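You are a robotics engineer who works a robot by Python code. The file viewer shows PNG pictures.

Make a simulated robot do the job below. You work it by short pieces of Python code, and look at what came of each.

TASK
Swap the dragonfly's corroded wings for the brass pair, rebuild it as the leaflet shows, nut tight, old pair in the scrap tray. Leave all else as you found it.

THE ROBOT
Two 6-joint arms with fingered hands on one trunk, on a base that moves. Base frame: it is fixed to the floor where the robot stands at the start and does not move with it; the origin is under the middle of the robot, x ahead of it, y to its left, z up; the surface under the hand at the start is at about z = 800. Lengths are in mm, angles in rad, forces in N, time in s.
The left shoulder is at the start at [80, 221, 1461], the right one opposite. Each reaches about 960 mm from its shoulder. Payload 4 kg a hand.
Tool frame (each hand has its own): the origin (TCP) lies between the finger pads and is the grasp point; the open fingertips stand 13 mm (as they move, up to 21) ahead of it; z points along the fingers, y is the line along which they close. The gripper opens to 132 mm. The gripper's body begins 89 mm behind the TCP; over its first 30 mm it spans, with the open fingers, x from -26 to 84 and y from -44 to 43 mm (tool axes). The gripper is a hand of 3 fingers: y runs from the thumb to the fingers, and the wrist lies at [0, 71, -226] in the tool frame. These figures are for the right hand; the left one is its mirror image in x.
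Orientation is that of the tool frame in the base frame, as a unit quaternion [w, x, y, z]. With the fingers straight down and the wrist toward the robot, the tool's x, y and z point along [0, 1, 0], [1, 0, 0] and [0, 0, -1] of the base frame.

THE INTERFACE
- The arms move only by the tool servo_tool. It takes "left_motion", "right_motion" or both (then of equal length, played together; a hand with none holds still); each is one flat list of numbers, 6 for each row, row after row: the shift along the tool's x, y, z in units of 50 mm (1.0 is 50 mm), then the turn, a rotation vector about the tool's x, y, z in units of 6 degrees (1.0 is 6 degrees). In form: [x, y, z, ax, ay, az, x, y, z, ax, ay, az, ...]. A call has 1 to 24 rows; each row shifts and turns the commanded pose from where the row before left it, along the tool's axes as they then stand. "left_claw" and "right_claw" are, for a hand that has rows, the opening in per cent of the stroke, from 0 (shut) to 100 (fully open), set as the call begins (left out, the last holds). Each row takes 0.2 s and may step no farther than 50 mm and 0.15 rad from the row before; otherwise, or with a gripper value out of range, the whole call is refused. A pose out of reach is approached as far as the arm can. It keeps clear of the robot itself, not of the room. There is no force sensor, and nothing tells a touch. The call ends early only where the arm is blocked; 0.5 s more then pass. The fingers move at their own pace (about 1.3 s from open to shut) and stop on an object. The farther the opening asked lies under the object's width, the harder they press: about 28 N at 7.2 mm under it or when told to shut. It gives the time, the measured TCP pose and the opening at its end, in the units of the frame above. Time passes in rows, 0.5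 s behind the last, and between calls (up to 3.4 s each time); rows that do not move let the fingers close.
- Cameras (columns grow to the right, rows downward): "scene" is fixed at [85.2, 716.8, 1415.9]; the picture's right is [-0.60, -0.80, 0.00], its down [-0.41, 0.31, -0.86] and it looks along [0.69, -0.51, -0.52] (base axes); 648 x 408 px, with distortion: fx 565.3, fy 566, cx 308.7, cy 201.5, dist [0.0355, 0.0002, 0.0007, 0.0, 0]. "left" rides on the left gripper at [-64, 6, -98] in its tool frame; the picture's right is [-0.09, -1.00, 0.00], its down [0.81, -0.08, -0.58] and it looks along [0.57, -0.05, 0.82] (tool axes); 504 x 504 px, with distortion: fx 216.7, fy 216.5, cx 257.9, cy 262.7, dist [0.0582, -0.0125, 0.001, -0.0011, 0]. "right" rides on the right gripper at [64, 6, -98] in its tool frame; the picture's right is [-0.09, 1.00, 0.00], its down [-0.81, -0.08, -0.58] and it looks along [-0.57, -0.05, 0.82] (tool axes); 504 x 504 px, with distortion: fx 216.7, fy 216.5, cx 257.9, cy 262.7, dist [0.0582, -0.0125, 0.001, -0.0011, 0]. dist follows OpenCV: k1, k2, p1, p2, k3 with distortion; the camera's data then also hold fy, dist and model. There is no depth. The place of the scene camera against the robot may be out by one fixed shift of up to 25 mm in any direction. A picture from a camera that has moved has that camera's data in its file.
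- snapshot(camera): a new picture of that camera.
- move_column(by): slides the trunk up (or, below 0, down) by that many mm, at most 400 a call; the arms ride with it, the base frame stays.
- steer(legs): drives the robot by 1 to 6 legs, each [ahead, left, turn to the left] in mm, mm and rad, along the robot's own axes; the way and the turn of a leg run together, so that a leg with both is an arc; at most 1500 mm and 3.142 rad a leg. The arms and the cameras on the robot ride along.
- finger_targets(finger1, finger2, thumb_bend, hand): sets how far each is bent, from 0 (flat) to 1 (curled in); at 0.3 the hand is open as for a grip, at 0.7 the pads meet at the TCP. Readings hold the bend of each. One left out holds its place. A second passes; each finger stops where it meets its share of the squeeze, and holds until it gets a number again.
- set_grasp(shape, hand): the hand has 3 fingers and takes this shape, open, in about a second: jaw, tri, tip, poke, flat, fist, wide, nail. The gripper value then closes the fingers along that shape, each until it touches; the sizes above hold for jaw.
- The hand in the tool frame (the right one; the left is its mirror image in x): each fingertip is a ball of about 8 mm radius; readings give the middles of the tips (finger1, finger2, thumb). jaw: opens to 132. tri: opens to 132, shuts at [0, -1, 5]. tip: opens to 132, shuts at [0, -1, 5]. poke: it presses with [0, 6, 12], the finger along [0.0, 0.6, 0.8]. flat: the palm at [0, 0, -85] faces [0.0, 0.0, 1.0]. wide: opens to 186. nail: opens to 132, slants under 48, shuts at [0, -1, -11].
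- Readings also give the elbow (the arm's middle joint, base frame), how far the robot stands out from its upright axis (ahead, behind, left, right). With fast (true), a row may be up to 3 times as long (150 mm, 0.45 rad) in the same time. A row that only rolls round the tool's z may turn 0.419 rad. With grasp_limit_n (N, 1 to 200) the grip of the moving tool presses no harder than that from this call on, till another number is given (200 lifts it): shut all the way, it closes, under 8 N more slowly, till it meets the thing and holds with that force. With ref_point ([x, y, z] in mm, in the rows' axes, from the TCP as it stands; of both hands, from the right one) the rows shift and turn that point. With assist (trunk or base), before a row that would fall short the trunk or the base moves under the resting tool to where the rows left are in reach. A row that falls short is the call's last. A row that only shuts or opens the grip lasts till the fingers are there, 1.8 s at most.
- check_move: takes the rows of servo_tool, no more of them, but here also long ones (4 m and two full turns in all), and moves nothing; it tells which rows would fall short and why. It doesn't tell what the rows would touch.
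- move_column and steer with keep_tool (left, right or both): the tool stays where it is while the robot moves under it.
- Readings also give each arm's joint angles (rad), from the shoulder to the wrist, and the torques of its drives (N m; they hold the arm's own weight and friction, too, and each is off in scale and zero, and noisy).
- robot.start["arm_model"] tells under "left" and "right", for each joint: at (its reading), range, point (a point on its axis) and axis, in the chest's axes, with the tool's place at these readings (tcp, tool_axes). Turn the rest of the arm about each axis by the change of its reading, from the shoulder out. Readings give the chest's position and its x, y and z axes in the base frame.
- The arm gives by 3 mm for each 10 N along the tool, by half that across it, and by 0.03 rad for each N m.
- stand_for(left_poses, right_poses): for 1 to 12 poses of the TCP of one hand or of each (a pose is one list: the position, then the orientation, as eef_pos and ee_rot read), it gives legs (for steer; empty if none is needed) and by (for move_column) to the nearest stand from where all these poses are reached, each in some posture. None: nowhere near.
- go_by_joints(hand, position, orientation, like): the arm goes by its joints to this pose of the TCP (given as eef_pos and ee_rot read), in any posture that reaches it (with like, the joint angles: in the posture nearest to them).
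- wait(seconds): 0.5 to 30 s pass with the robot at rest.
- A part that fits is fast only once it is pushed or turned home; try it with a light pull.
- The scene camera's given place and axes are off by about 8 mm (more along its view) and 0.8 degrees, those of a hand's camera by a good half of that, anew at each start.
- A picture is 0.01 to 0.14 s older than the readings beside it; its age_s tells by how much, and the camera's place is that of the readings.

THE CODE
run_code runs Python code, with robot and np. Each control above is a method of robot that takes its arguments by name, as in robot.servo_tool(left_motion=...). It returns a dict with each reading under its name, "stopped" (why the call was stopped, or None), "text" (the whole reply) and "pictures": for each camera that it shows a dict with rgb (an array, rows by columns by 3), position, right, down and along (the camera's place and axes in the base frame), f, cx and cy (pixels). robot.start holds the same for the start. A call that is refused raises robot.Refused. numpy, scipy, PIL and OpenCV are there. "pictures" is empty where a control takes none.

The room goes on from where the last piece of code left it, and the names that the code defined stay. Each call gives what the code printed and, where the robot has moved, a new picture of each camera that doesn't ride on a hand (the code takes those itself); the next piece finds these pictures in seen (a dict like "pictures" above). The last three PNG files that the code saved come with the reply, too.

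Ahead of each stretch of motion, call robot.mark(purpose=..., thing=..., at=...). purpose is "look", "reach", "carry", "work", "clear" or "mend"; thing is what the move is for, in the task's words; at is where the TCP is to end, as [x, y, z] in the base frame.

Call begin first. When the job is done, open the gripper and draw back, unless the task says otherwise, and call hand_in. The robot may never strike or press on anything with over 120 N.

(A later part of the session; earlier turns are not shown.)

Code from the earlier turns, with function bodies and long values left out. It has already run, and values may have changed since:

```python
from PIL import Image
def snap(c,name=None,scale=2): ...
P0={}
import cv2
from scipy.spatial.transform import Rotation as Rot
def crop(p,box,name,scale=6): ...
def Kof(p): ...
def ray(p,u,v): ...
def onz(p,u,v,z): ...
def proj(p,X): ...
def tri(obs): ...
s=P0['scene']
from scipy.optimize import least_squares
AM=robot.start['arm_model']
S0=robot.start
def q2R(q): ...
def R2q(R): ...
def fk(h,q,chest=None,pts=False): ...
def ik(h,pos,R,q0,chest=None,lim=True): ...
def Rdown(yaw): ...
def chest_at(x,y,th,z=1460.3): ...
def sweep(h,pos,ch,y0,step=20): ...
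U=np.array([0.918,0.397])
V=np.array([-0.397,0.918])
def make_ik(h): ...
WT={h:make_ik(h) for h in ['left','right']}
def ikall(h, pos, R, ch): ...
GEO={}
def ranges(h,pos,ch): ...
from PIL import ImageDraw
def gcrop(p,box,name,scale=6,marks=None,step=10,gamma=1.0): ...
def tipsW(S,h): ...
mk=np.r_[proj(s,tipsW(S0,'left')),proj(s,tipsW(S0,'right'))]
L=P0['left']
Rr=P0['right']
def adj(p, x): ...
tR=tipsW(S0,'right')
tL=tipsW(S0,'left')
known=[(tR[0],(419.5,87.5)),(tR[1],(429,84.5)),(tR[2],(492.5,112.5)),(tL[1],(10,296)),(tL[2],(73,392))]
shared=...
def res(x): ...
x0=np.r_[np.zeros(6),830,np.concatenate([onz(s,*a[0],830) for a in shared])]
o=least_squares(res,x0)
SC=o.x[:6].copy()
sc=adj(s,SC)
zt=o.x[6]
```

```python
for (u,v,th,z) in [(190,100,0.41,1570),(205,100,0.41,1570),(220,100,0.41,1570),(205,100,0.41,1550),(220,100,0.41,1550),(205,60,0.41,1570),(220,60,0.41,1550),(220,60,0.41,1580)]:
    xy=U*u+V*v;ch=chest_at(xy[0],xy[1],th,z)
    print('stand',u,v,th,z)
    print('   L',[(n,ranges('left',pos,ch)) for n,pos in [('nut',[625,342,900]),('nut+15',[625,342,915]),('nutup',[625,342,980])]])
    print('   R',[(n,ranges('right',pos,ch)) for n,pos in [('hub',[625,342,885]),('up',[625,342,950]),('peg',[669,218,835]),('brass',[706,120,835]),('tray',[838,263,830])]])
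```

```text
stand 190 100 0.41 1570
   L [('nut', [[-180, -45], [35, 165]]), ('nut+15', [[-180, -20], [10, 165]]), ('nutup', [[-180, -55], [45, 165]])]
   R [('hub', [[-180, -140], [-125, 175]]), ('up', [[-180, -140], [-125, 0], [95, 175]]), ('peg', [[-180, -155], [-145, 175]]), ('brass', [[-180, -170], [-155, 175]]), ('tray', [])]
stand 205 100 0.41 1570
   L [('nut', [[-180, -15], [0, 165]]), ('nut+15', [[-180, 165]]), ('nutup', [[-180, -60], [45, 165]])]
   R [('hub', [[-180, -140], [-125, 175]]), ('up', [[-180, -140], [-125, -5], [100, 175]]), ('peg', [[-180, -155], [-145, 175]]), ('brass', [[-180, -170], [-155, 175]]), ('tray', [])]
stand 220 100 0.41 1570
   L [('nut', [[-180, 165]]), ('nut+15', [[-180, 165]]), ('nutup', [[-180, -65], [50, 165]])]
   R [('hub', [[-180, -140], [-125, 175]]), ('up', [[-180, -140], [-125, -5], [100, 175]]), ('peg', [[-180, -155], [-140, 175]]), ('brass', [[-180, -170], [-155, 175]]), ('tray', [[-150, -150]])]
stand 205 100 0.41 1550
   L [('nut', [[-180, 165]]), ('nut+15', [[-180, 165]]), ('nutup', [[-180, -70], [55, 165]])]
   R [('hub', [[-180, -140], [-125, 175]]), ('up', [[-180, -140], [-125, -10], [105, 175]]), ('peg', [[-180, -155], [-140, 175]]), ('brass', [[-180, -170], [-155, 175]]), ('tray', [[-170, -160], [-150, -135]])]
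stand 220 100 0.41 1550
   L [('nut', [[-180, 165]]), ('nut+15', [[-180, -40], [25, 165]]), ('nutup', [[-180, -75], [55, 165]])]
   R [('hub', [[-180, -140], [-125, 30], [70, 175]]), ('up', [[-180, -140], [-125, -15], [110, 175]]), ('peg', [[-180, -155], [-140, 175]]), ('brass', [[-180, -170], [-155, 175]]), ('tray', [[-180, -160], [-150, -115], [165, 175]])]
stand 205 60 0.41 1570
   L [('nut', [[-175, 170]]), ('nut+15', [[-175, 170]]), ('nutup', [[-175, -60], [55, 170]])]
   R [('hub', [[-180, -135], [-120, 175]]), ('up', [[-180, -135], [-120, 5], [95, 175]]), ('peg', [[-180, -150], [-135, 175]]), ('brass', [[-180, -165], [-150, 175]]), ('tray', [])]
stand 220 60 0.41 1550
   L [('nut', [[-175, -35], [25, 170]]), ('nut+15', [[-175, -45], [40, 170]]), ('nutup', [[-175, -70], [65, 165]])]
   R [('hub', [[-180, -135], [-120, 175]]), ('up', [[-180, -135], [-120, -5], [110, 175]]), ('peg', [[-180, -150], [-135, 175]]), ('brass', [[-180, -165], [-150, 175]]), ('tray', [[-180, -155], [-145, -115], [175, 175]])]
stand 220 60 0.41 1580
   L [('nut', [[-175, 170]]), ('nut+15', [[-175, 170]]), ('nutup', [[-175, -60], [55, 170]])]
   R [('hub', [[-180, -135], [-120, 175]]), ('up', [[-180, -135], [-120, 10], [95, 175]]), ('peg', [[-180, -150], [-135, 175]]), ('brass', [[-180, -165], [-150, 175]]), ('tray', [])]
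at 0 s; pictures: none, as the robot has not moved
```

```python
LOG=[]
def st(r,show=True):
    global S
    S=r;LOG.append({k:v for k,v in r.items() if k not in('pictures',)})
    if show:
        print('t',r['clock'],'stopped',r['stopped'],'base',r['robot x, y, heading'],'chest',r['chest position'])
        for h in ['left','right']:
            R=q2R(r[h+'_ee_rot'])
            print(h,r[h+'_eef_pos'],'yaw %.1f'%np.degrees(np.arctan2(R[1,1],R[0,1])),'z',R[:,2].round(3).tolist(),'w',r[h+'_width'],r[h+'_shape'],'q',r[h+'_joint angles'])
    return r
th=0.413;D=Rot.from_euler('z',0.003).as_matrix()[:2,:2]@(np.array([157.7,177.2])-[1.9,0.3])
M=np.array([[np.sin(th),-(1-np.cos(th))],[1-np.cos(th),np.sin(th)]])/th
al=np.linalg.solve(M,D);print(al)
robot.mark(purpose='reach',thing="the dragonfly's nut",at=[625,342,904])
st(robot.move_column(by=105))
st(robot.steer(legs=[[float(al[0]),float(al[1]),th]]))
print(S['text'])
P1={c:snap(c) for c in ['left','right']}
```

```text
[189.68 142.78]
t 1.6 stopped None base [1.9, 0.3, -0.003] chest [6.0, 2.5, 1564.1]
left [528.2, 684.3, 1137.8] yaw 0.1 z [-0.006, -0.006, -1.0] w 131.8 jaw q [0.73, 1.204, 0.0, 0.185, -0.469, -1.915, -0.768]
right [680.0, -32.3, 1139.7] yaw 0.0 z [0.003, 0.0, -1.0] w 131.8 jaw q [-0.272, 1.258, 0.0, 0.075, 0.192, -2.0, 0.291]
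t 4.4 stopped None base [156.3, 175.3, 0.408] chest [160.9, 183.9, 1563.6]
left [369.8, 1019.1, 1138.3] yaw 23.5 z [-0.003, -0.005, -1.0] w 131.8 jaw q [0.73, 1.206, 0.0, 0.187, -0.471, -1.915, -0.77]
right [793.3, 421.0, 1140.4] yaw 23.6 z [-0.001, -0.002, -1.0] w 131.8 jaw q [-0.272, 1.265, 0.0, 0.063, 0.19, -1.998, 0.291]
clock: 4.4
left_eef_pos: [369.8, 1019.1, 1138.3]
left_ee_rot: [0.0, 0.548, 0.836, -0.003]
left_width: 131.8
left_shape: jaw
left_bend: [0.3, 0.3, 0.3]
left_fingertips: [[-12.2, 73.8, 5.0], [12.1, 73.0, 5.5], [-1.0, -75.0, 3.8]]
left_joint angles: [0.73, 1.206, 0.0, 0.187, -0.471, -1.915, -0.77]
left_joint torques: [0.8, 18.74, 1.72, 5.14, -0.2, -0.78, -0.2]
left_elbow: [296.1, 743.8, 1466.7]
right_eef_pos: [793.3, 421.0, 1140.4]
right_ee_rot: [0.0, 0.548, 0.837, -0.001]
right_width: 131.8
right_shape: jaw
right_bend: [0.3, 0.3, 0.3]
right_fingertips: [[11.5, 73.2, 4.3], [-11.6, 73.3, 4.9], [-0.5, -74.8, 4.5]]
right_joint angles: [-0.272, 1.265, 0.0, 0.063, 0.19, -1.998, 0.291]
right_joint torques: [1.71, 26.01, 0.89, 7.24, 0.07, -0.68, 0.54]
right_elbow: [604.0, 241.9, 1484.0]
trunk travel left (down, up): [-816.0, 24.0]
robot x, y, heading: [156.3, 175.3, 0.408]
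stands out: [814.0, 290.0, 740.0, 307.0]
chest position: [160.9, 183.9, 1563.6]
chest axes: [[0.9169, 0.3992, -0.0036], [-0.3992, 0.9169, -0.0015], [0.0027, 0.0028, 1.0]]
at 4 s; pictures: scene, left.png, right.png
```

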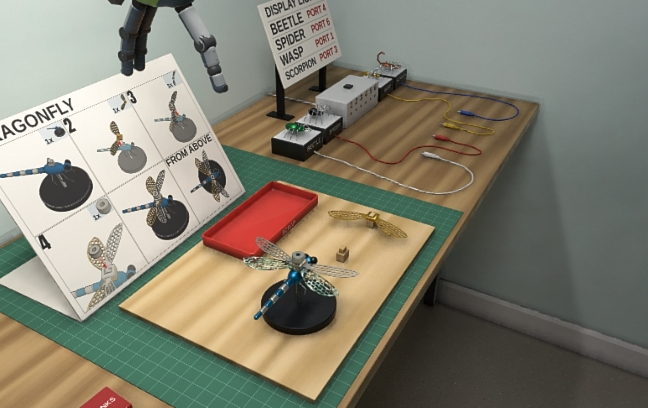

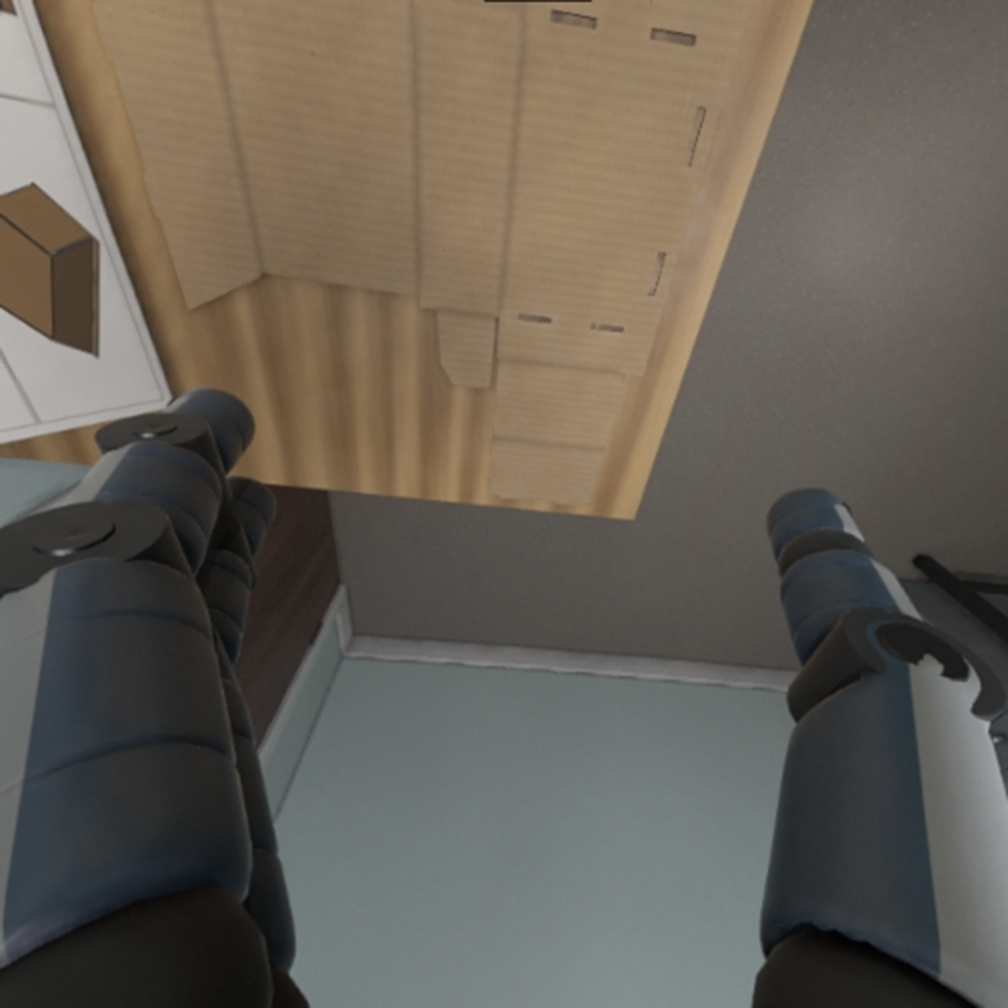

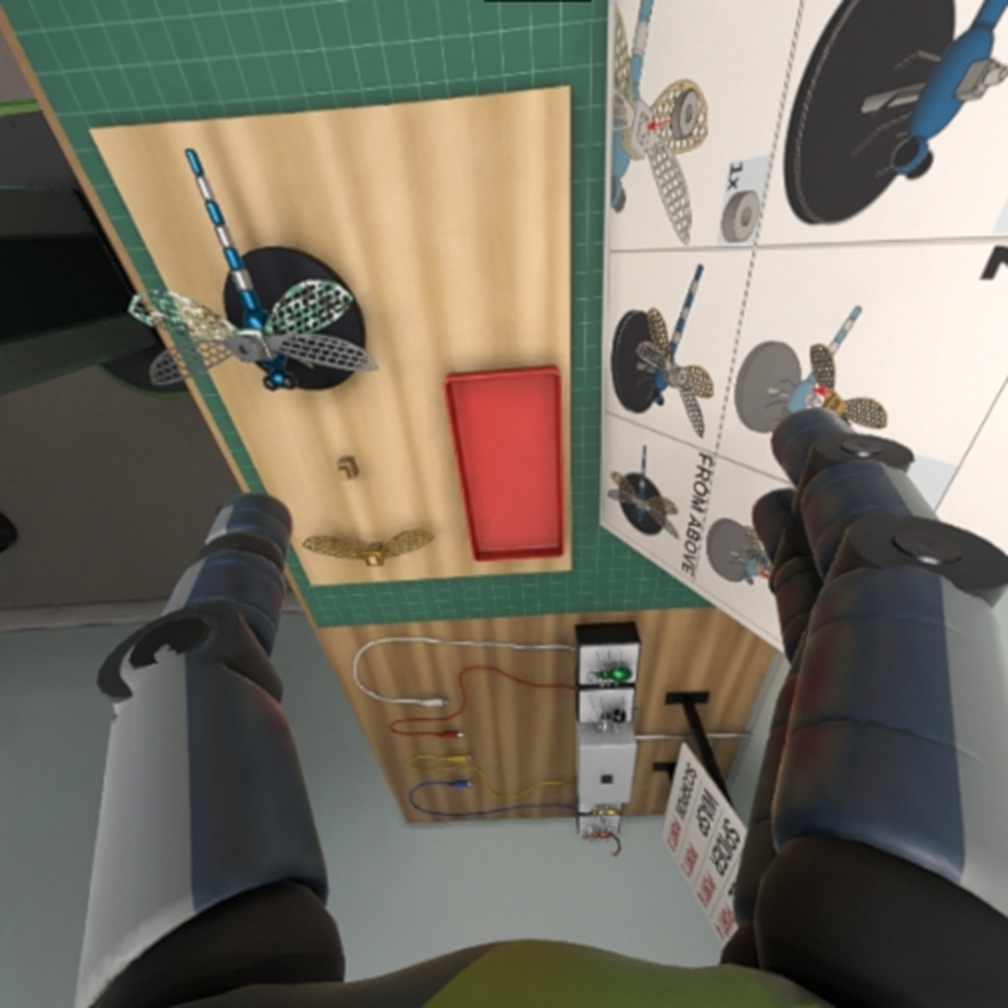

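```python
def stack(c,n=6):
    ps=[robot.snapshot(camera=c)['pictures'][c] for i in range(n)]
    p=dict(ps[-1]);p['rgb']=np.mean([x['rgb'] for x in ps],0).round().astype(np.uint8);return p
s1=stack('scene',4);S1=S
P1['right']=stack('right',4)
# rectify the leaflet
src=np.float32([[-27,131],[171,53],[245,192],[81,321]]);dst=np.float32([[0,0],[1400,0],[1400,900],[0,900]])
Image.fromarray(cv2.warpPerspective(s1['rgb'],cv2.getPerspectiveTransform(src,dst),(1400,900),flags=cv2.INTER_CUBIC)).save('a.png')
gcrop(P1['right'],(40,60,240,300),'b',5,step=20)
im=Image.fromarray(P1['right']['rgb']).crop((295,0,504,300)).rotate(90,expand=True);im.resize((im.width*4,im.height*4),Image.BICUBIC).save('c.png')
```

```text
at 4 s; pictures: a.png, b.png, c.png
```

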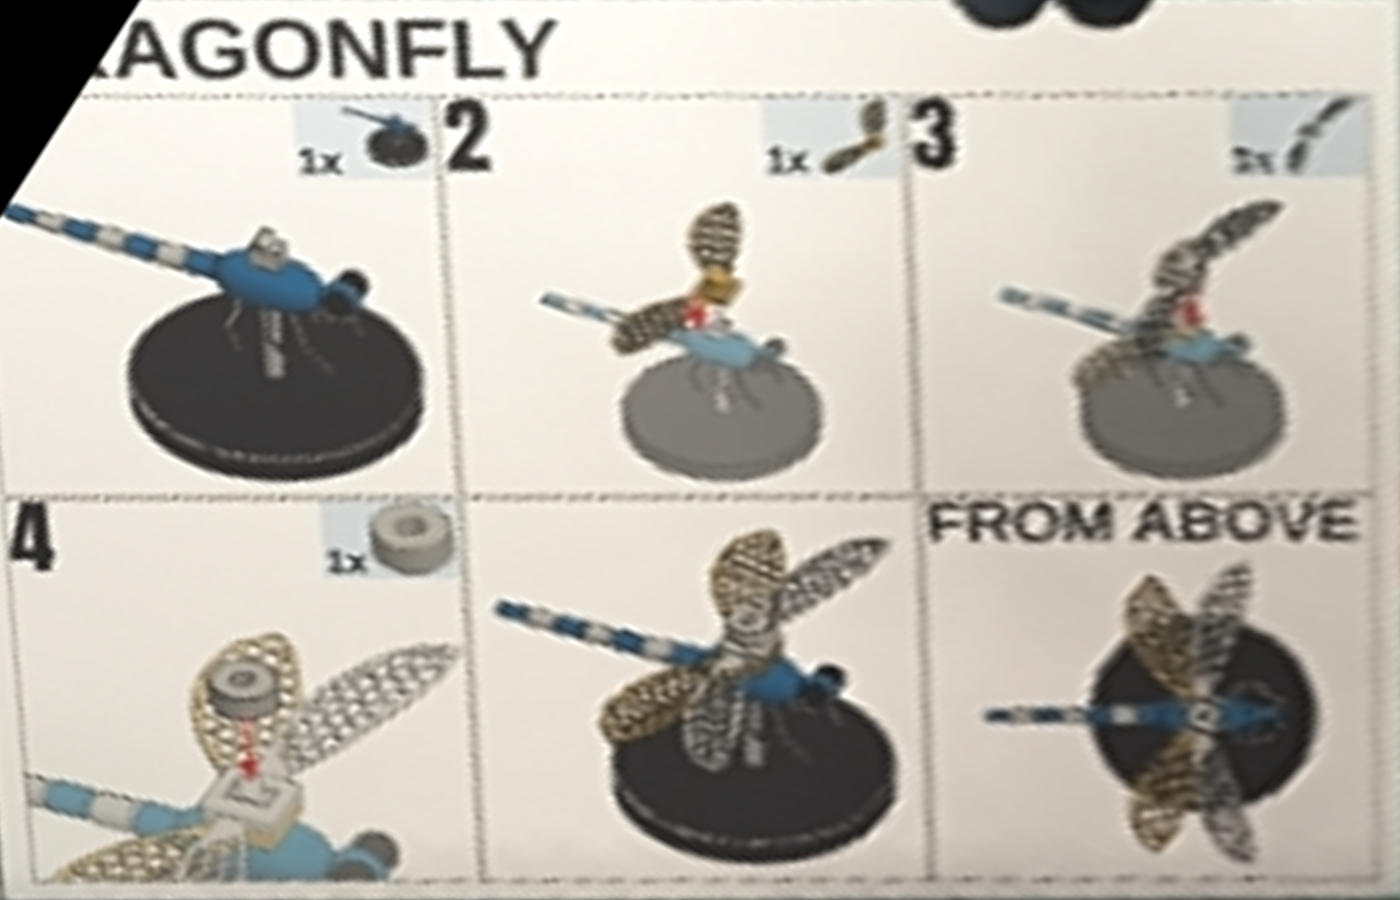

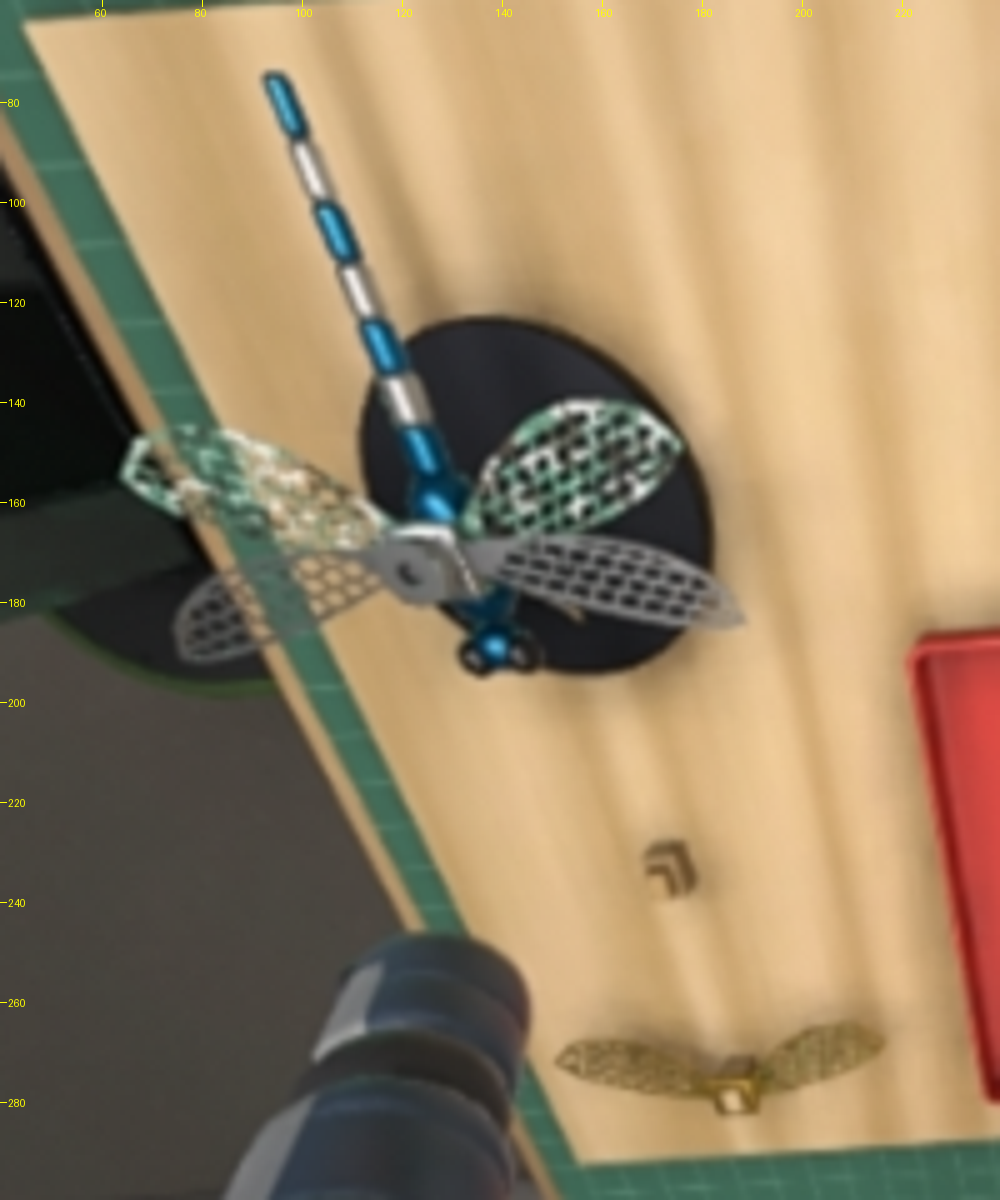

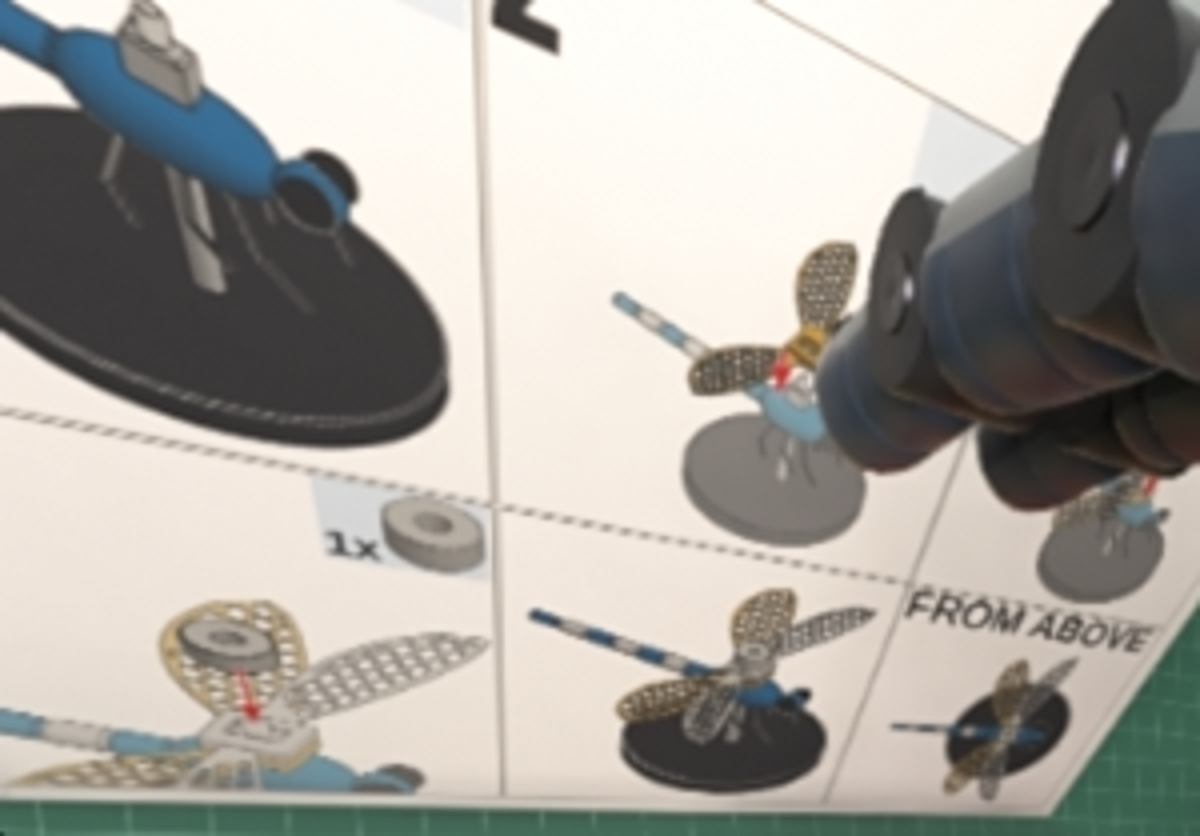

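```python
gcrop(s1,(235,228,365,340),'a',9)
gcrop(s1,(318,195,445,272),'b',9)
gcrop(s1,(105,0,245,105),'c',8,proj(sc,tipsW(S,'right')))
```

```text
at 4 s; pictures: a.png, b.png, c.png
```

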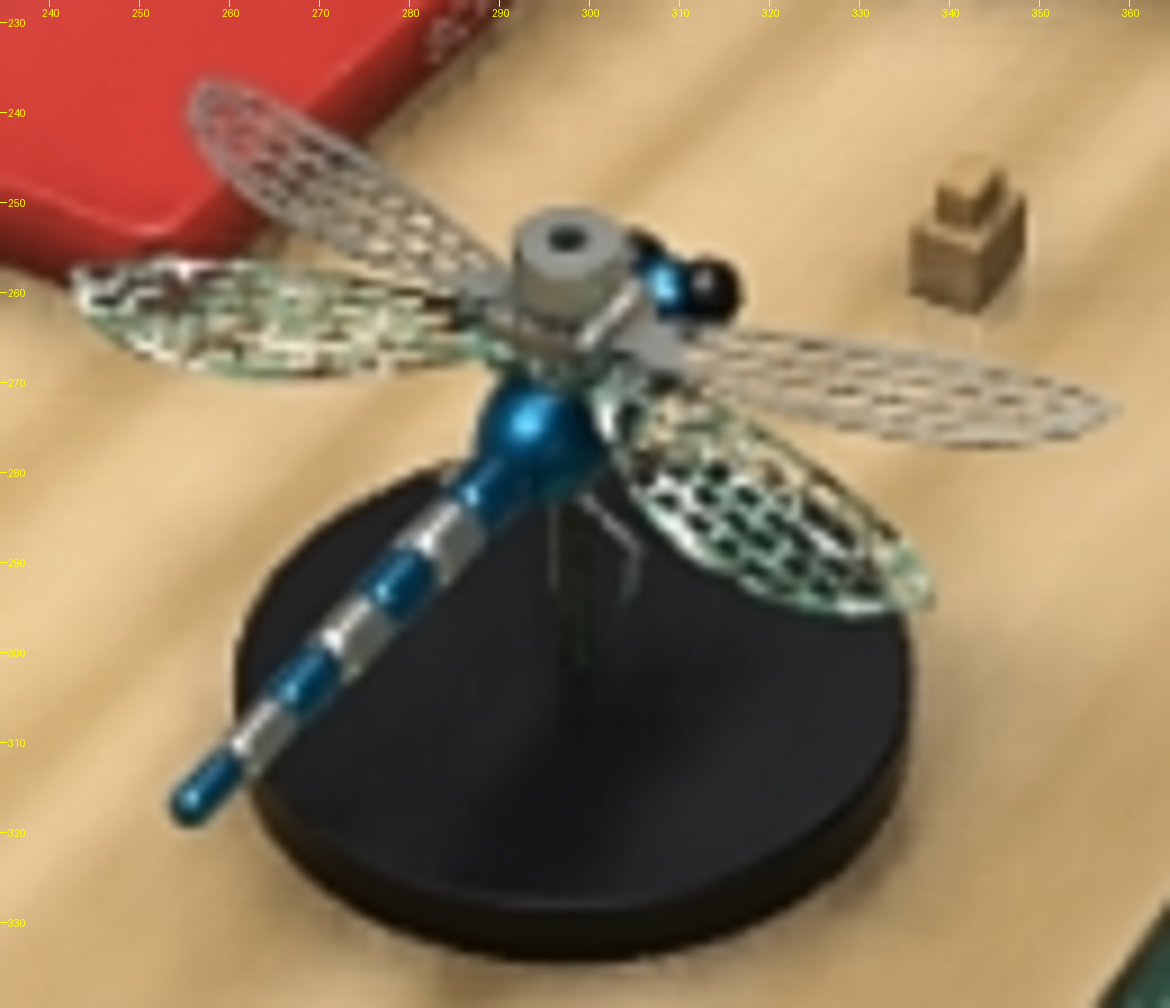

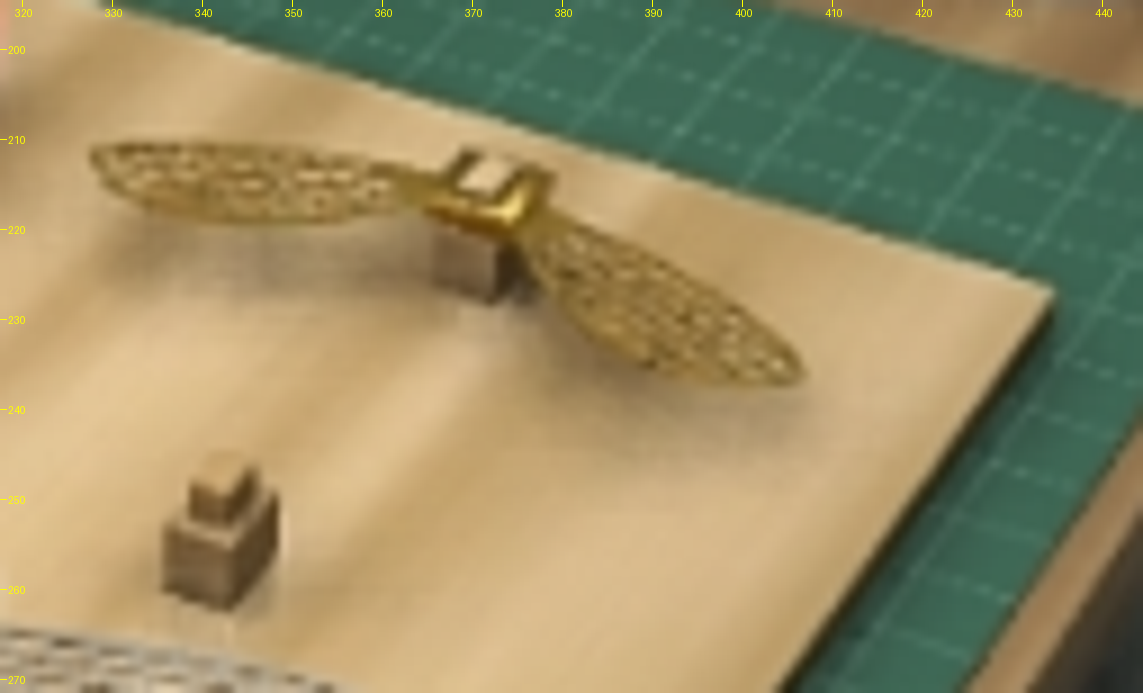

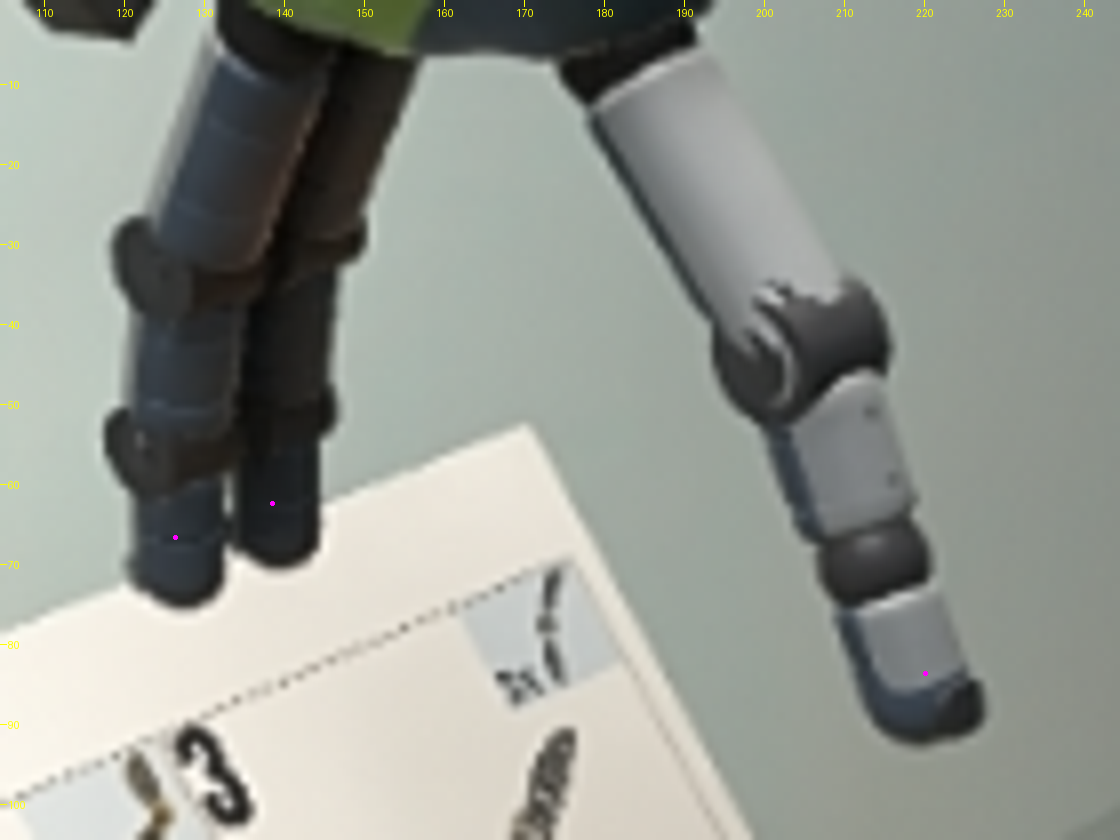

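```python
P1['left']=stack('left',4)
def tipov(p,S,h,name,scale=6,gamma=0.6):
    T=tipsW(S,h);ims=[]
    for grp in ([0,1],[2]):
        c=proj(p,T[grp]).mean(0).astype(int);box=(c[0]-45,c[1]-55,c[0]+45,c[1]+55)
        mk=[]
        for X in T[grp]:
            d=X-p['position'];d/=np.linalg.norm(d);a=np.cross(d,[0.3,0.5,0.8]);a/=np.linalg.norm(a);b=np.cross(d,a)
            mk+=list(proj(p,[X]+[X+8*(a*np.cos(t)+b*np.sin(t)) for t in np.arange(0,6.28,0.3)]))
        ims.append(gcrop(p,box,None,scale,mk,gamma=gamma))
    W=Image.new('RGB',(ims[0].width*2,ims[0].height));W.paste(ims[0],(0,0));W.paste(ims[1],(ims[0].width,0));W.save(name+'.png')
tipov(P1['right'],S,'right','a');tipov(P1['left'],S,'left','b')
print(proj(P1['right'],tipsW(S,'right')),proj(P1['left'],tipsW(S,'left')))
gcrop(P1['right'],(55,130,195,205),'c',9)
```

```text
[[403.5  219.72]
 [390.67 257.91]
 [123.81 262.9 ]] [[114.23 217.21]
 [128.88 257.2 ]
 [392.72 260.19]]
at 4 s; pictures: a.png, b.png, c.png
```

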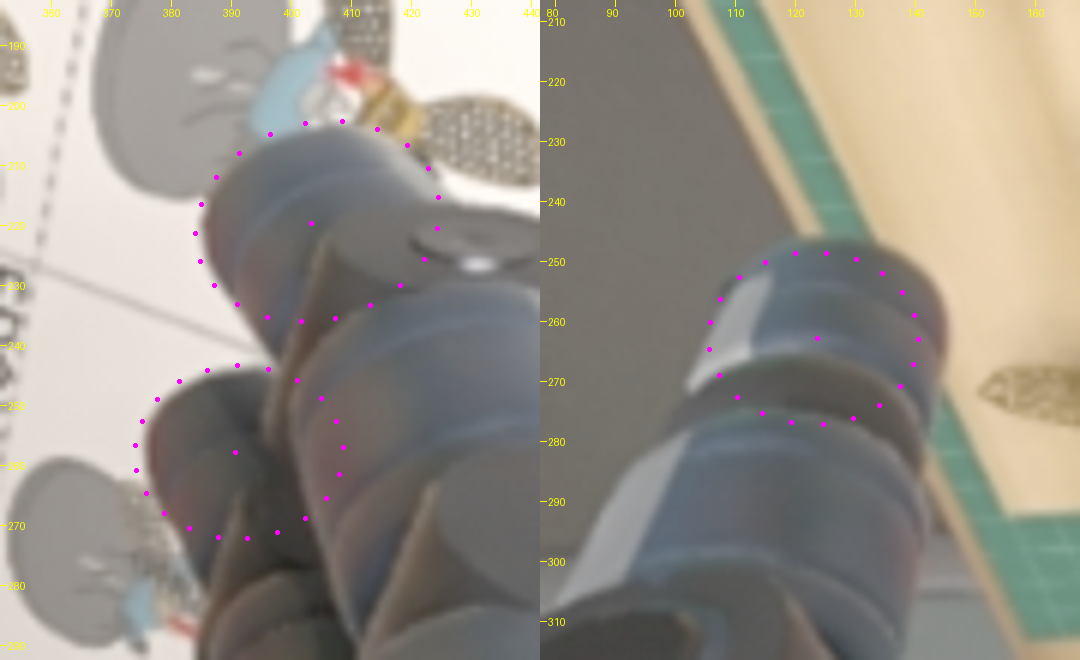

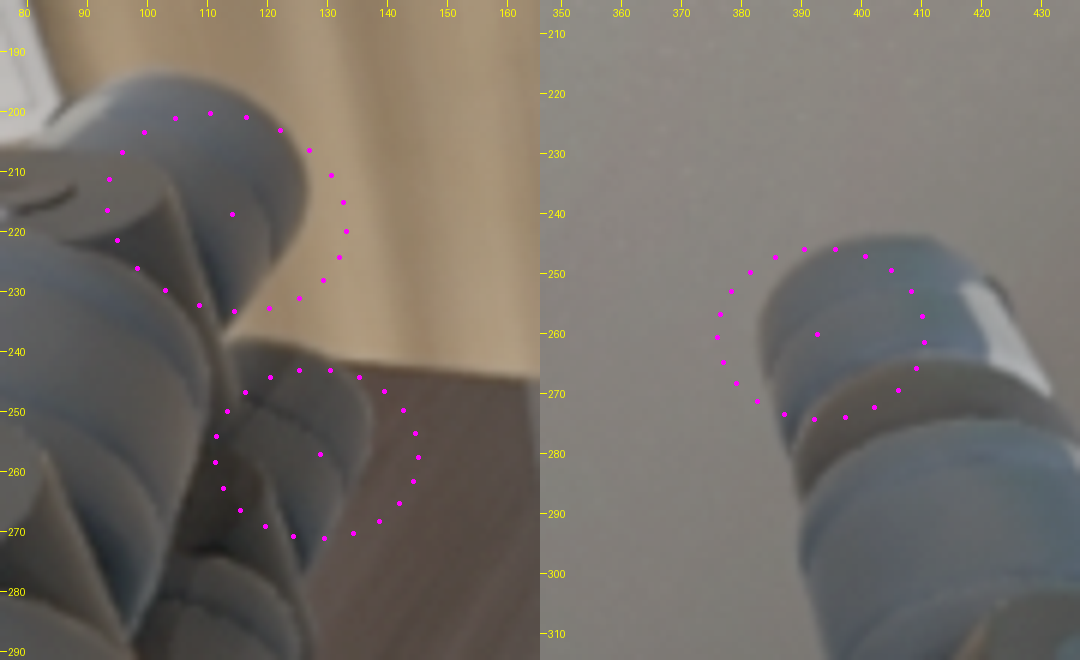

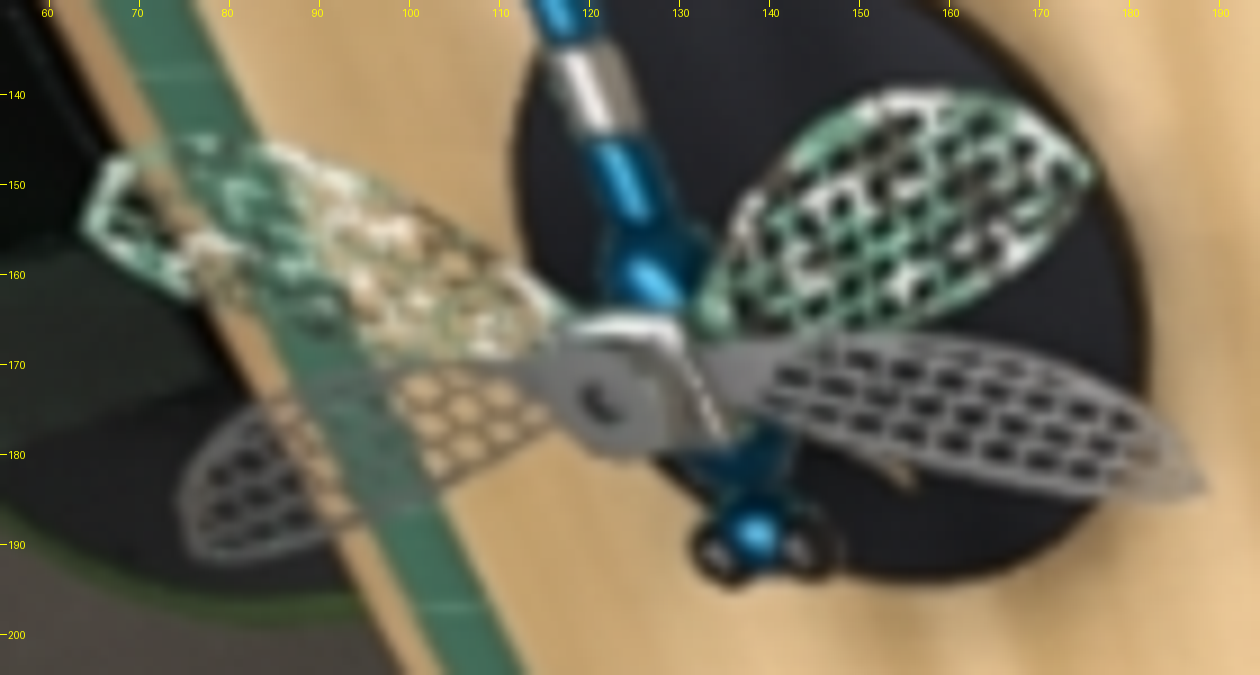

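```python
PIC={};OBS=[];KN=[]
def reg(name,cam,p,St):
    PIC[name]=dict(cam=cam,p=p,S={k:v for k,v in St.items() if k!='pictures'})
reg('s','scene',s1,S1);reg('r0','right',P0['right'],S0);reg('l0','left',P0['left'],S0);reg('r1','right',P1['right'],S1);reg('l1','left',P1['left'],S1)
def cadj(p,x):
    B=np.stack([p['right'],p['down'],p['along']],1);u,_,vt=np.linalg.svd(B);B=u@vt
    B2=B@Rot.from_rotvec(x[3:6]).as_matrix();q=dict(p)
    q['position']=np.array(p['position'])+B@x[:3];q['right'],q['down'],q['along']=B2.T
    return q
def fproj(p,X):
    X=np.atleast_2d(X)-p['position'];z=X@p['along'];x=X@p['right']/z;y=X@p['down']/z
    k1,k2,p1,p2,k3=p['dist'];r2=x*x+y*y;g=1+k1*r2+k2*r2*r2
    return np.stack([p['f']*(x*g+2*p1*x*y+p2*(r2+2*x*x))+p['cx'],p['fy']*(y*g+p1*(r2+2*y*y)+2*p2*x*y)+p['cy']],1)
def ob(pic,sig=0.7,**kw):
    global OBS
    for k,v in kw.items():
        OBS=[o for o in OBS if not(o[0]==pic and o[1]==k)]
        if v is not None: OBS.append((pic,k,np.array(v[:2],float),v[2] if len(v)>2 else sig))
CAL={c:np.zeros(6) for c in ['scene','left','right']};PT={};DP={}
def cam(name):
    d=PIC[name];return cadj(cadj(d['p'],CAL[d['cam']]),DP.get(name,np.zeros(6)))
EXTRA=[]
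def BA(show=True,ps=0.6,pr=0.002):
    names=sorted({o[1] for o in OBS});names=[n for n in names if sum(o[1]==n for o in OBS)>=2]
    pics=[n for n in PIC if PIC[n]['cam']!='scene'];cs=['scene','left','right']
    for n in names:
        if n not in PT: PT[n]=tri([(cam(o[0]),*o[2]) for o in OBS if o[1]==n])[0]
    x0=np.concatenate([CAL[c] for c in cs]+[DP.get(n,np.zeros(6)) for n in pics]+[PT[n] for n in names])
    o1=18;o2=18+6*len(pics);ob_=[o for o in OBS if o[1] in names]
    by={n:[o for o in ob_ if o[0]==n] for n in PIC}
    def unpack(x):
        for i,c in enumerate(cs): CAL[c]=x[6*i:6*i+6].copy()
        for i,n in enumerate(pics): DP[n]=x[o1+6*i:o1+6*i+6].copy()
        for i,n in enumerate(names): PT[n]=x[o2+3*i:o2+3*i+3].copy()
    def f(x):
        unpack(x);C={n:cam(n) for n in PIC}
        r=[CAL['scene']/[16,16,18,.01,.01,.01],CAL['left']/[2.5,2.5,4,.006,.006,.006],CAL['right']/[2.5,2.5,4,.006,.006,.006]]
        r+=[DP[n]/([ps]*3+[pr]*3) for n in pics]
        for n,os_ in by.items():
            if os_: r.append(((fproj(C[n],np.array([PT[o[1]] for o in os_]))-np.array([o[2] for o in os_]))/np.array([[o[3]] for o in os_])).ravel())
        for n,X,uv,sg in KN:
            c=C[n] if PIC[n]['cam']=='scene' else cadj(PIC[n]['p'],CAL[PIC[n]['cam']])
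            r.append((fproj(c,X)[0]-uv)/sg)
        for e in EXTRA: r.append(np.atleast_1d(e()))
        return np.concatenate(r)
    sc_=np.r_[np.tile([1,1,1,.003,.003,.003],3+len(pics)),np.ones(3*len(names))]
    o=least_squares(f,x0,x_scale=sc_,loss='soft_l1',f_scale=2);unpack(o.x)
    sd=np.sqrt(np.diag(np.linalg.inv(o.jac.T@o.jac)))
    if show:
        for i,c in enumerate(cs): print(c,CAL[c][:3],np.degrees(CAL[c][3:]),'sd',sd[6*i:6*i+3])
        for i,n in enumerate(names): print('%8s'%n,PT[n],sd[o2+3*i:o2+3*i+3],' '.join('%s:%.1f'%(a[0],np.linalg.norm(fproj(cam(a[0]),PT[n])[0]-a[2])) for a in ob_ if a[1]==n))
        print('known',[round(float(np.linalg.norm(fproj(cadj(PIC[n]['p'],CAL[PIC[n]['cam']]),X)[0]-uv)),1) for n,X,uv,sg in KN])
KN=[('s',X,np.array(uv),1.5) for X,uv in known]
T=tipsW(S1,'right')
KN+=[('s',T[0],np.array([126.7,69.5]),1.),('s',T[1],np.array([138.8,65]),1.),('s',T[2],np.array([219.5,86]),1.2)]
KN+=[('r1',T[0],np.array([404.7,220.2]),1.2),('r1',T[1],np.array([392.2,258.2]),1.2),('r1',T[2],np.array([125.8,262.9]),1.8)]
T=tipsW(S1,'left')
KN+=[('l1',T[0],np.array([107.5,210.7]),1.2),('l1',T[1],np.array([121.4,252.2]),1.2),('l1',T[2],np.array([402.2,260.2]),1.8)]
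ob('s',0.5,mat=(463,211.5),bc1=(434.7,226.7),plug=(420.5,153),leaf=(81,321),box1=(106,386.5),box2=(131,403.5),tab=(538,103),bc2=(315,398.5,1),bc3=(118.3,305.5),
   nut=(297.5,254.3),tail=(255.8,317),eyeN=(312.8,260),sF=(256.5,237,1),sN=(358.5,272.8,1),hF=(242,258.5,1),hN=(338.3,294.3,1),bF=(327.3,211.3,1),bN=(407,236.3,1),peg=(342.3,247.2),bpeg=(371.3,214))
ob('r0',1,mat=(242,192.3),bc1=(222.5,119),plug=(375,246),tab=(348,384),bN=(191.5,8,2))
ob('l0',1,leaf=(17,58),box1=(165,96),box2=(205,87))
ob('r1',0.6,bc2=(44.3,63.7),bc1=(155.7,292.6),bc3=(284.7,42.5,1),nut=(121.4,174.2),tail=(94.5,76.3),eyeN=(135.2,190.6),sF=(189,184,1),sN=(76,191,1.5),hF=(176,149,1),hN=(63.3,154.5,1),bF=(216.5,268.3,1),bN=(150.3,271.7,1),bpeg=(186,279.5,1),tab=(203,411.5,1),plug=(223,350.5,1))
EXTRA=[lambda:(PT['bc1'][2]-PT['bc2'][2])/0.5,lambda:(PT['bc3'][2]-PT['bc2'][2])/0.5,lambda:(PT['mat'][2]-PT['leaf'][2])/2,lambda:(PT['sF'][2]-PT['sN'][2])/2,lambda:(PT['box1'][2]-PT['box2'][2])/1]
BA()
```

```text
scene [-9.77 13.1  22.46] [-0.75  0.27  0.27] sd [2.5  2.78 1.88]
left [-0.    1.23  6.4 ] [-0.01 -0.23 -0.57] sd [0.93 0.69 0.76]
right [-0.73  0.3  -0.36] [ 0.19 -0.06 -0.1 ] sd [0.78 0.6  0.78]
      bF [775.15 167.3  831.57] [2.63 3.05 3.38] s:0.2 r1:0.2
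      bN [632.11 107.96 830.76] [1.55 1.51 1.94] s:0.3 r0:0.3 r1:0.3
     bc1 [641.66  24.77 811.42] [1.32 1.48 1.44] s:0.1 r0:0.2 r1:0.2
     bc2 [473.33 429.31 811.42] [1.78 1.17 1.44] s:1.0 r1:0.4
     bc3 [785.63 559.73 811.39] [1.79 1.06 1.48] s:0.1 r1:0.2
    box1 [640.21 628.86 820.98] [2.02 0.92 2.63] s:0.4 l0:1.4
    box2 [596.24 614.73 821.26] [1.79 0.86 2.61] s:0.2 l0:0.6
    bpeg [713.82 115.53 836.9 ] [2.35 2.6  2.56] s:0.0 r1:0.2
    eyeN [621.75 318.44 884.66] [1.24 1.09 1.44] s:0.1 r1:0.2
      hF [678.91 401.98 891.96] [1.55 1.33 2.1 ] s:0.8 r1:0.8
      hN [534.02 342.87 893.45] [1.5  1.35 1.8 ] s:0.1 r1:0.1
    leaf [794.49 613.56 804.25] [3.33 1.14 2.88] s:0.2 l0:0.4
     mat [651.76 -66.42 803.55] [1.55 1.98 2.14] s:0.1 r0:0.4
     nut [616.32 349.35 912.66] [1.17 0.96 1.31] s:0.0 r1:0.0
    plug [ 868.15 -178.53  806.39] [3.04 3.65 3.41] s:0.1 r0:0.2 r1:0.4
      sF [703.17 362.11 898.85] [1.59 1.42 1.88] s:0.4 r1:0.4
      sN [546.56 296.52 898.97] [1.66 1.72 1.82] s:0.1 r1:0.2
     tab [ 888.19 -655.55  802.39] [ 5.45 10.67  5.1 ] s:0.0 r0:0.3 r1:0.3
    tail [575.86 445.6  880.39] [1.29 0.85 1.35] s:0.2 r1:0.2
known [0.4, 0.9, 0.1, 2.5, 1.7, 0.3, 0.2, 0.5, 0.2, 0.3, 0.1, 0.8, 1.9, 1.2]
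at 4 s; pictures: none, as the robot has not moved
```

```python
from scipy.spatial.transform import Slerp
def pose(h,St=None):
    St=St or S;return np.array(St[h+'_eef_pos'],float),q2R(St[h+'_ee_rot'])
def chest(St=None):
    St=St or S;A=np.array(St['chest axes']).T;u,_,vt=np.linalg.svd(A);return np.array(St['chest position'],float),u@vt
def rows(p0,R0,path):
    out=[]
    for p,R in path:
        out+=list(R0.T@(p-p0)/50)+list(Rot.from_matrix(R0.T@R).as_rotvec()/np.radians(6));p0,R0=p,R
    return [float(x) for x in out]
def stepmax(r):
    a=np.array(r).reshape(-1,6);return np.linalg.norm(a[:,:3],axis=1).max()*50,np.linalg.norm(a[:,3:],axis=1).max()*np.radians(6)
def ease(n,k=0.5):
    t=np.arange(1,n+1)/n;return (1-k)*t+k*(3*t*t-2*t**3)
def jpath(h,pos,R,n,k=0.4,mid=None):
    q0=np.array(S[h+'_joint angles']);sol=ikall(h,np.array(pos,float),R,chest())
    q1=min(sol,key=lambda q:np.abs(q-q0).sum());p0,R0=pose(h);pf,Rf=fk(h,q0,chest())
    dp=p0-pf;dr=Rot.from_matrix(R0@Rf.T).as_rotvec();out=[]
    for t in ease(n,k):
        q=q0+(q1-q0)*t
        if mid is not None: q=q+np.array(mid)*4*t*(1-t)
        p,Rm=fk(h,q,chest());out.append((p+dp*(1-t),Rot.from_rotvec(dr*(1-t)).as_matrix()@Rm))
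    out[-1]=(np.array(pos,float),R)
    return out,q1
def showpath(path):
    for p,R in path: print(p.round(0),'yaw %.0f tilt %.0f'%(np.degrees(np.arctan2(R[1,1],R[0,1])),np.degrees(np.arccos(-R[2,2]))))
pl,ql=jpath('left',[616,349,1010],Rdown(-150),24,0.15);pr,qr=jpath('right',[700,170,935],Rdown(-67),24,0.15)
print(ql,qr)
for (a,Ra),(b,Rb) in zip(pl,pr): print(a.round(0),round(np.degrees(np.arccos(-Ra[2,2]))),b.round(0),round(np.degrees(np.arccos(-Rb[2,2]))),round(np.linalg.norm(a-b)),round(np.linalg.norm(a+Ra@WT['left']-b-Rb@WT['right'])))
rl=rows(*pose('left'),pl);rr=rows(*pose('right'),pr);print(stepmax(rl),stepmax(rr))
print(robot.check_move(left_motion=rl,right_motion=rr)['text'])
```

```text
[-0.65  0.12  0.    1.68 -0.48 -1.28 -2.37] [ 0.18  0.11  0.    1.47  0.69 -1.69  1.45]
[ 404. 1007. 1127.] 2 [ 800.  414. 1127.] 1 713 713
[ 437.  992. 1116.] 3 [ 807.  407. 1113.] 2 692 692
[ 471.  974. 1105.] 5 [ 813.  398. 1100.] 3 669 669
[ 503.  953. 1094.] 6 [ 818.  389. 1086.] 3 645 646
[ 534.  928. 1084.] 8 [ 822.  379. 1072.] 4 620 621
[ 563.  901. 1074.] 9 [ 825.  369. 1059.] 5 594 596
[ 590.  871. 1064.] 10 [ 827.  357. 1046.] 5 566 570
[ 614.  839. 1055.] 11 [ 828.  345. 1033.] 6 539 544
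[ 634.  805. 1046.] 12 [ 827.  333. 1020.] 6 511 517
[ 652.  770. 1038.] 12 [ 826.  320. 1009.] 6 483 491
[ 667.  733. 1031.] 13 [823. 307. 998.] 6 455 465
[ 677.  696. 1024.] 13 [819. 294. 987.] 6 428 440
[ 685.  660. 1018.] 13 [813. 281. 978.] 6 402 416
[ 689.  623. 1013.] 12 [807. 268. 969.] 6 376 394
[ 691.  588. 1008.] 12 [799. 256. 961.] 6 352 373
[ 689.  554. 1005.] 11 [790. 244. 954.] 6 330 354
[ 685.  522. 1002.] 10 [781. 232. 949.] 5 309 337
[ 679.  491. 1001.] 9 [770. 221. 944.] 5 290 322
[ 671.  462. 1000.] 8 [759. 211. 940.] 4 273 309
[ 662.  436. 1000.] 7 [748. 202. 937.] 3 257 299
[ 651.  411. 1001.] 5 [736. 193. 935.] 3 243 291
[ 640.  389. 1003.] 3 [724. 185. 934.] 2 231 286
[ 628.  369. 1006.] 2 [712. 177. 934.] 1 221 283
[ 616.  349. 1010.] 0 [700. 170. 935.] 0 211 281
(np.float64(41.22116453458408), np.float64(0.138406447609284)) (np.float64(17.554145433751188), np.float64(0.07201120253139112))
every row is in reach
left fingertips at the last pose, as now bent (base frame): [[545.0, 318.0, 1006.0], [557.0, 297.0, 1006.0], [680.0, 382.0, 1008.0]]
right fingertips at the last pose, as now bent (base frame): [[738.0, 104.0, 931.0], [715.0, 95.0, 930.0], [668.0, 237.0, 931.0]]
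at 4 s; pictures: scene
```

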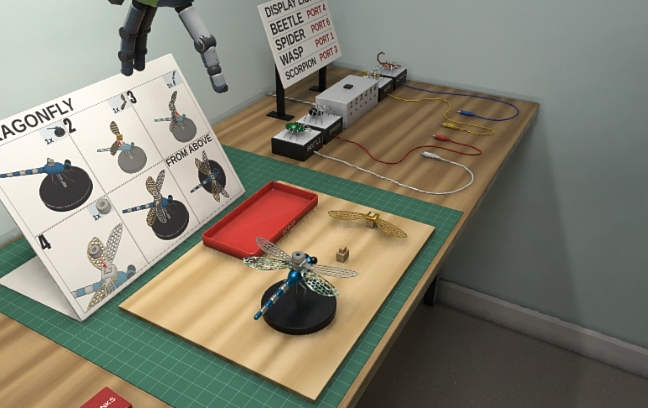

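```python
robot.mark(purpose='reach',thing="the dragonfly's nut",at=[616,349,1010])
st(robot.servo_tool(left_motion=rl,right_motion=rr,left_claw=32))
CMD={'left':pl[-1],'right':pr[-1]}
print(S['left_fingertips'],S['left_bend'])
def shot(c,name,n=3,save=True):
    p=stack(c,n)
    if c!='scene': reg(name,c,p,S)
    if save: Image.fromarray(p['rgb']).resize((p['rgb'].shape[1]*2,p['rgb'].shape[0]*2),Image.BICUBIC).save(name+'.png')
    return p
shot('left','l2');shot('right','r2');
```

```text
t 10.5 stopped None base [156.3, 175.2, 0.408] chest [160.2, 179.2, 1563.5]
left [616.1, 343.5, 1011.6] yaw -149.7 z [0.004, -0.0, -1.0] w 42.4 jaw q [-0.663, 0.117, 0.0, 1.688, -0.49, -1.295, -2.351]
right [697.2, 167.1, 935.2] yaw -66.8 z [-0.0, 0.002, -1.0] w 131.8 jaw q [0.183, 0.094, 0.0, 1.496, 0.693, -1.696, 1.447]
[[-12.3, 29.6, 4.9], [12.4, 29.0, 4.7], [-0.1, -29.9, 3.4]] [0.57, 0.57, 0.57]
at 11 s; pictures: scene, l2.png, r2.png
```

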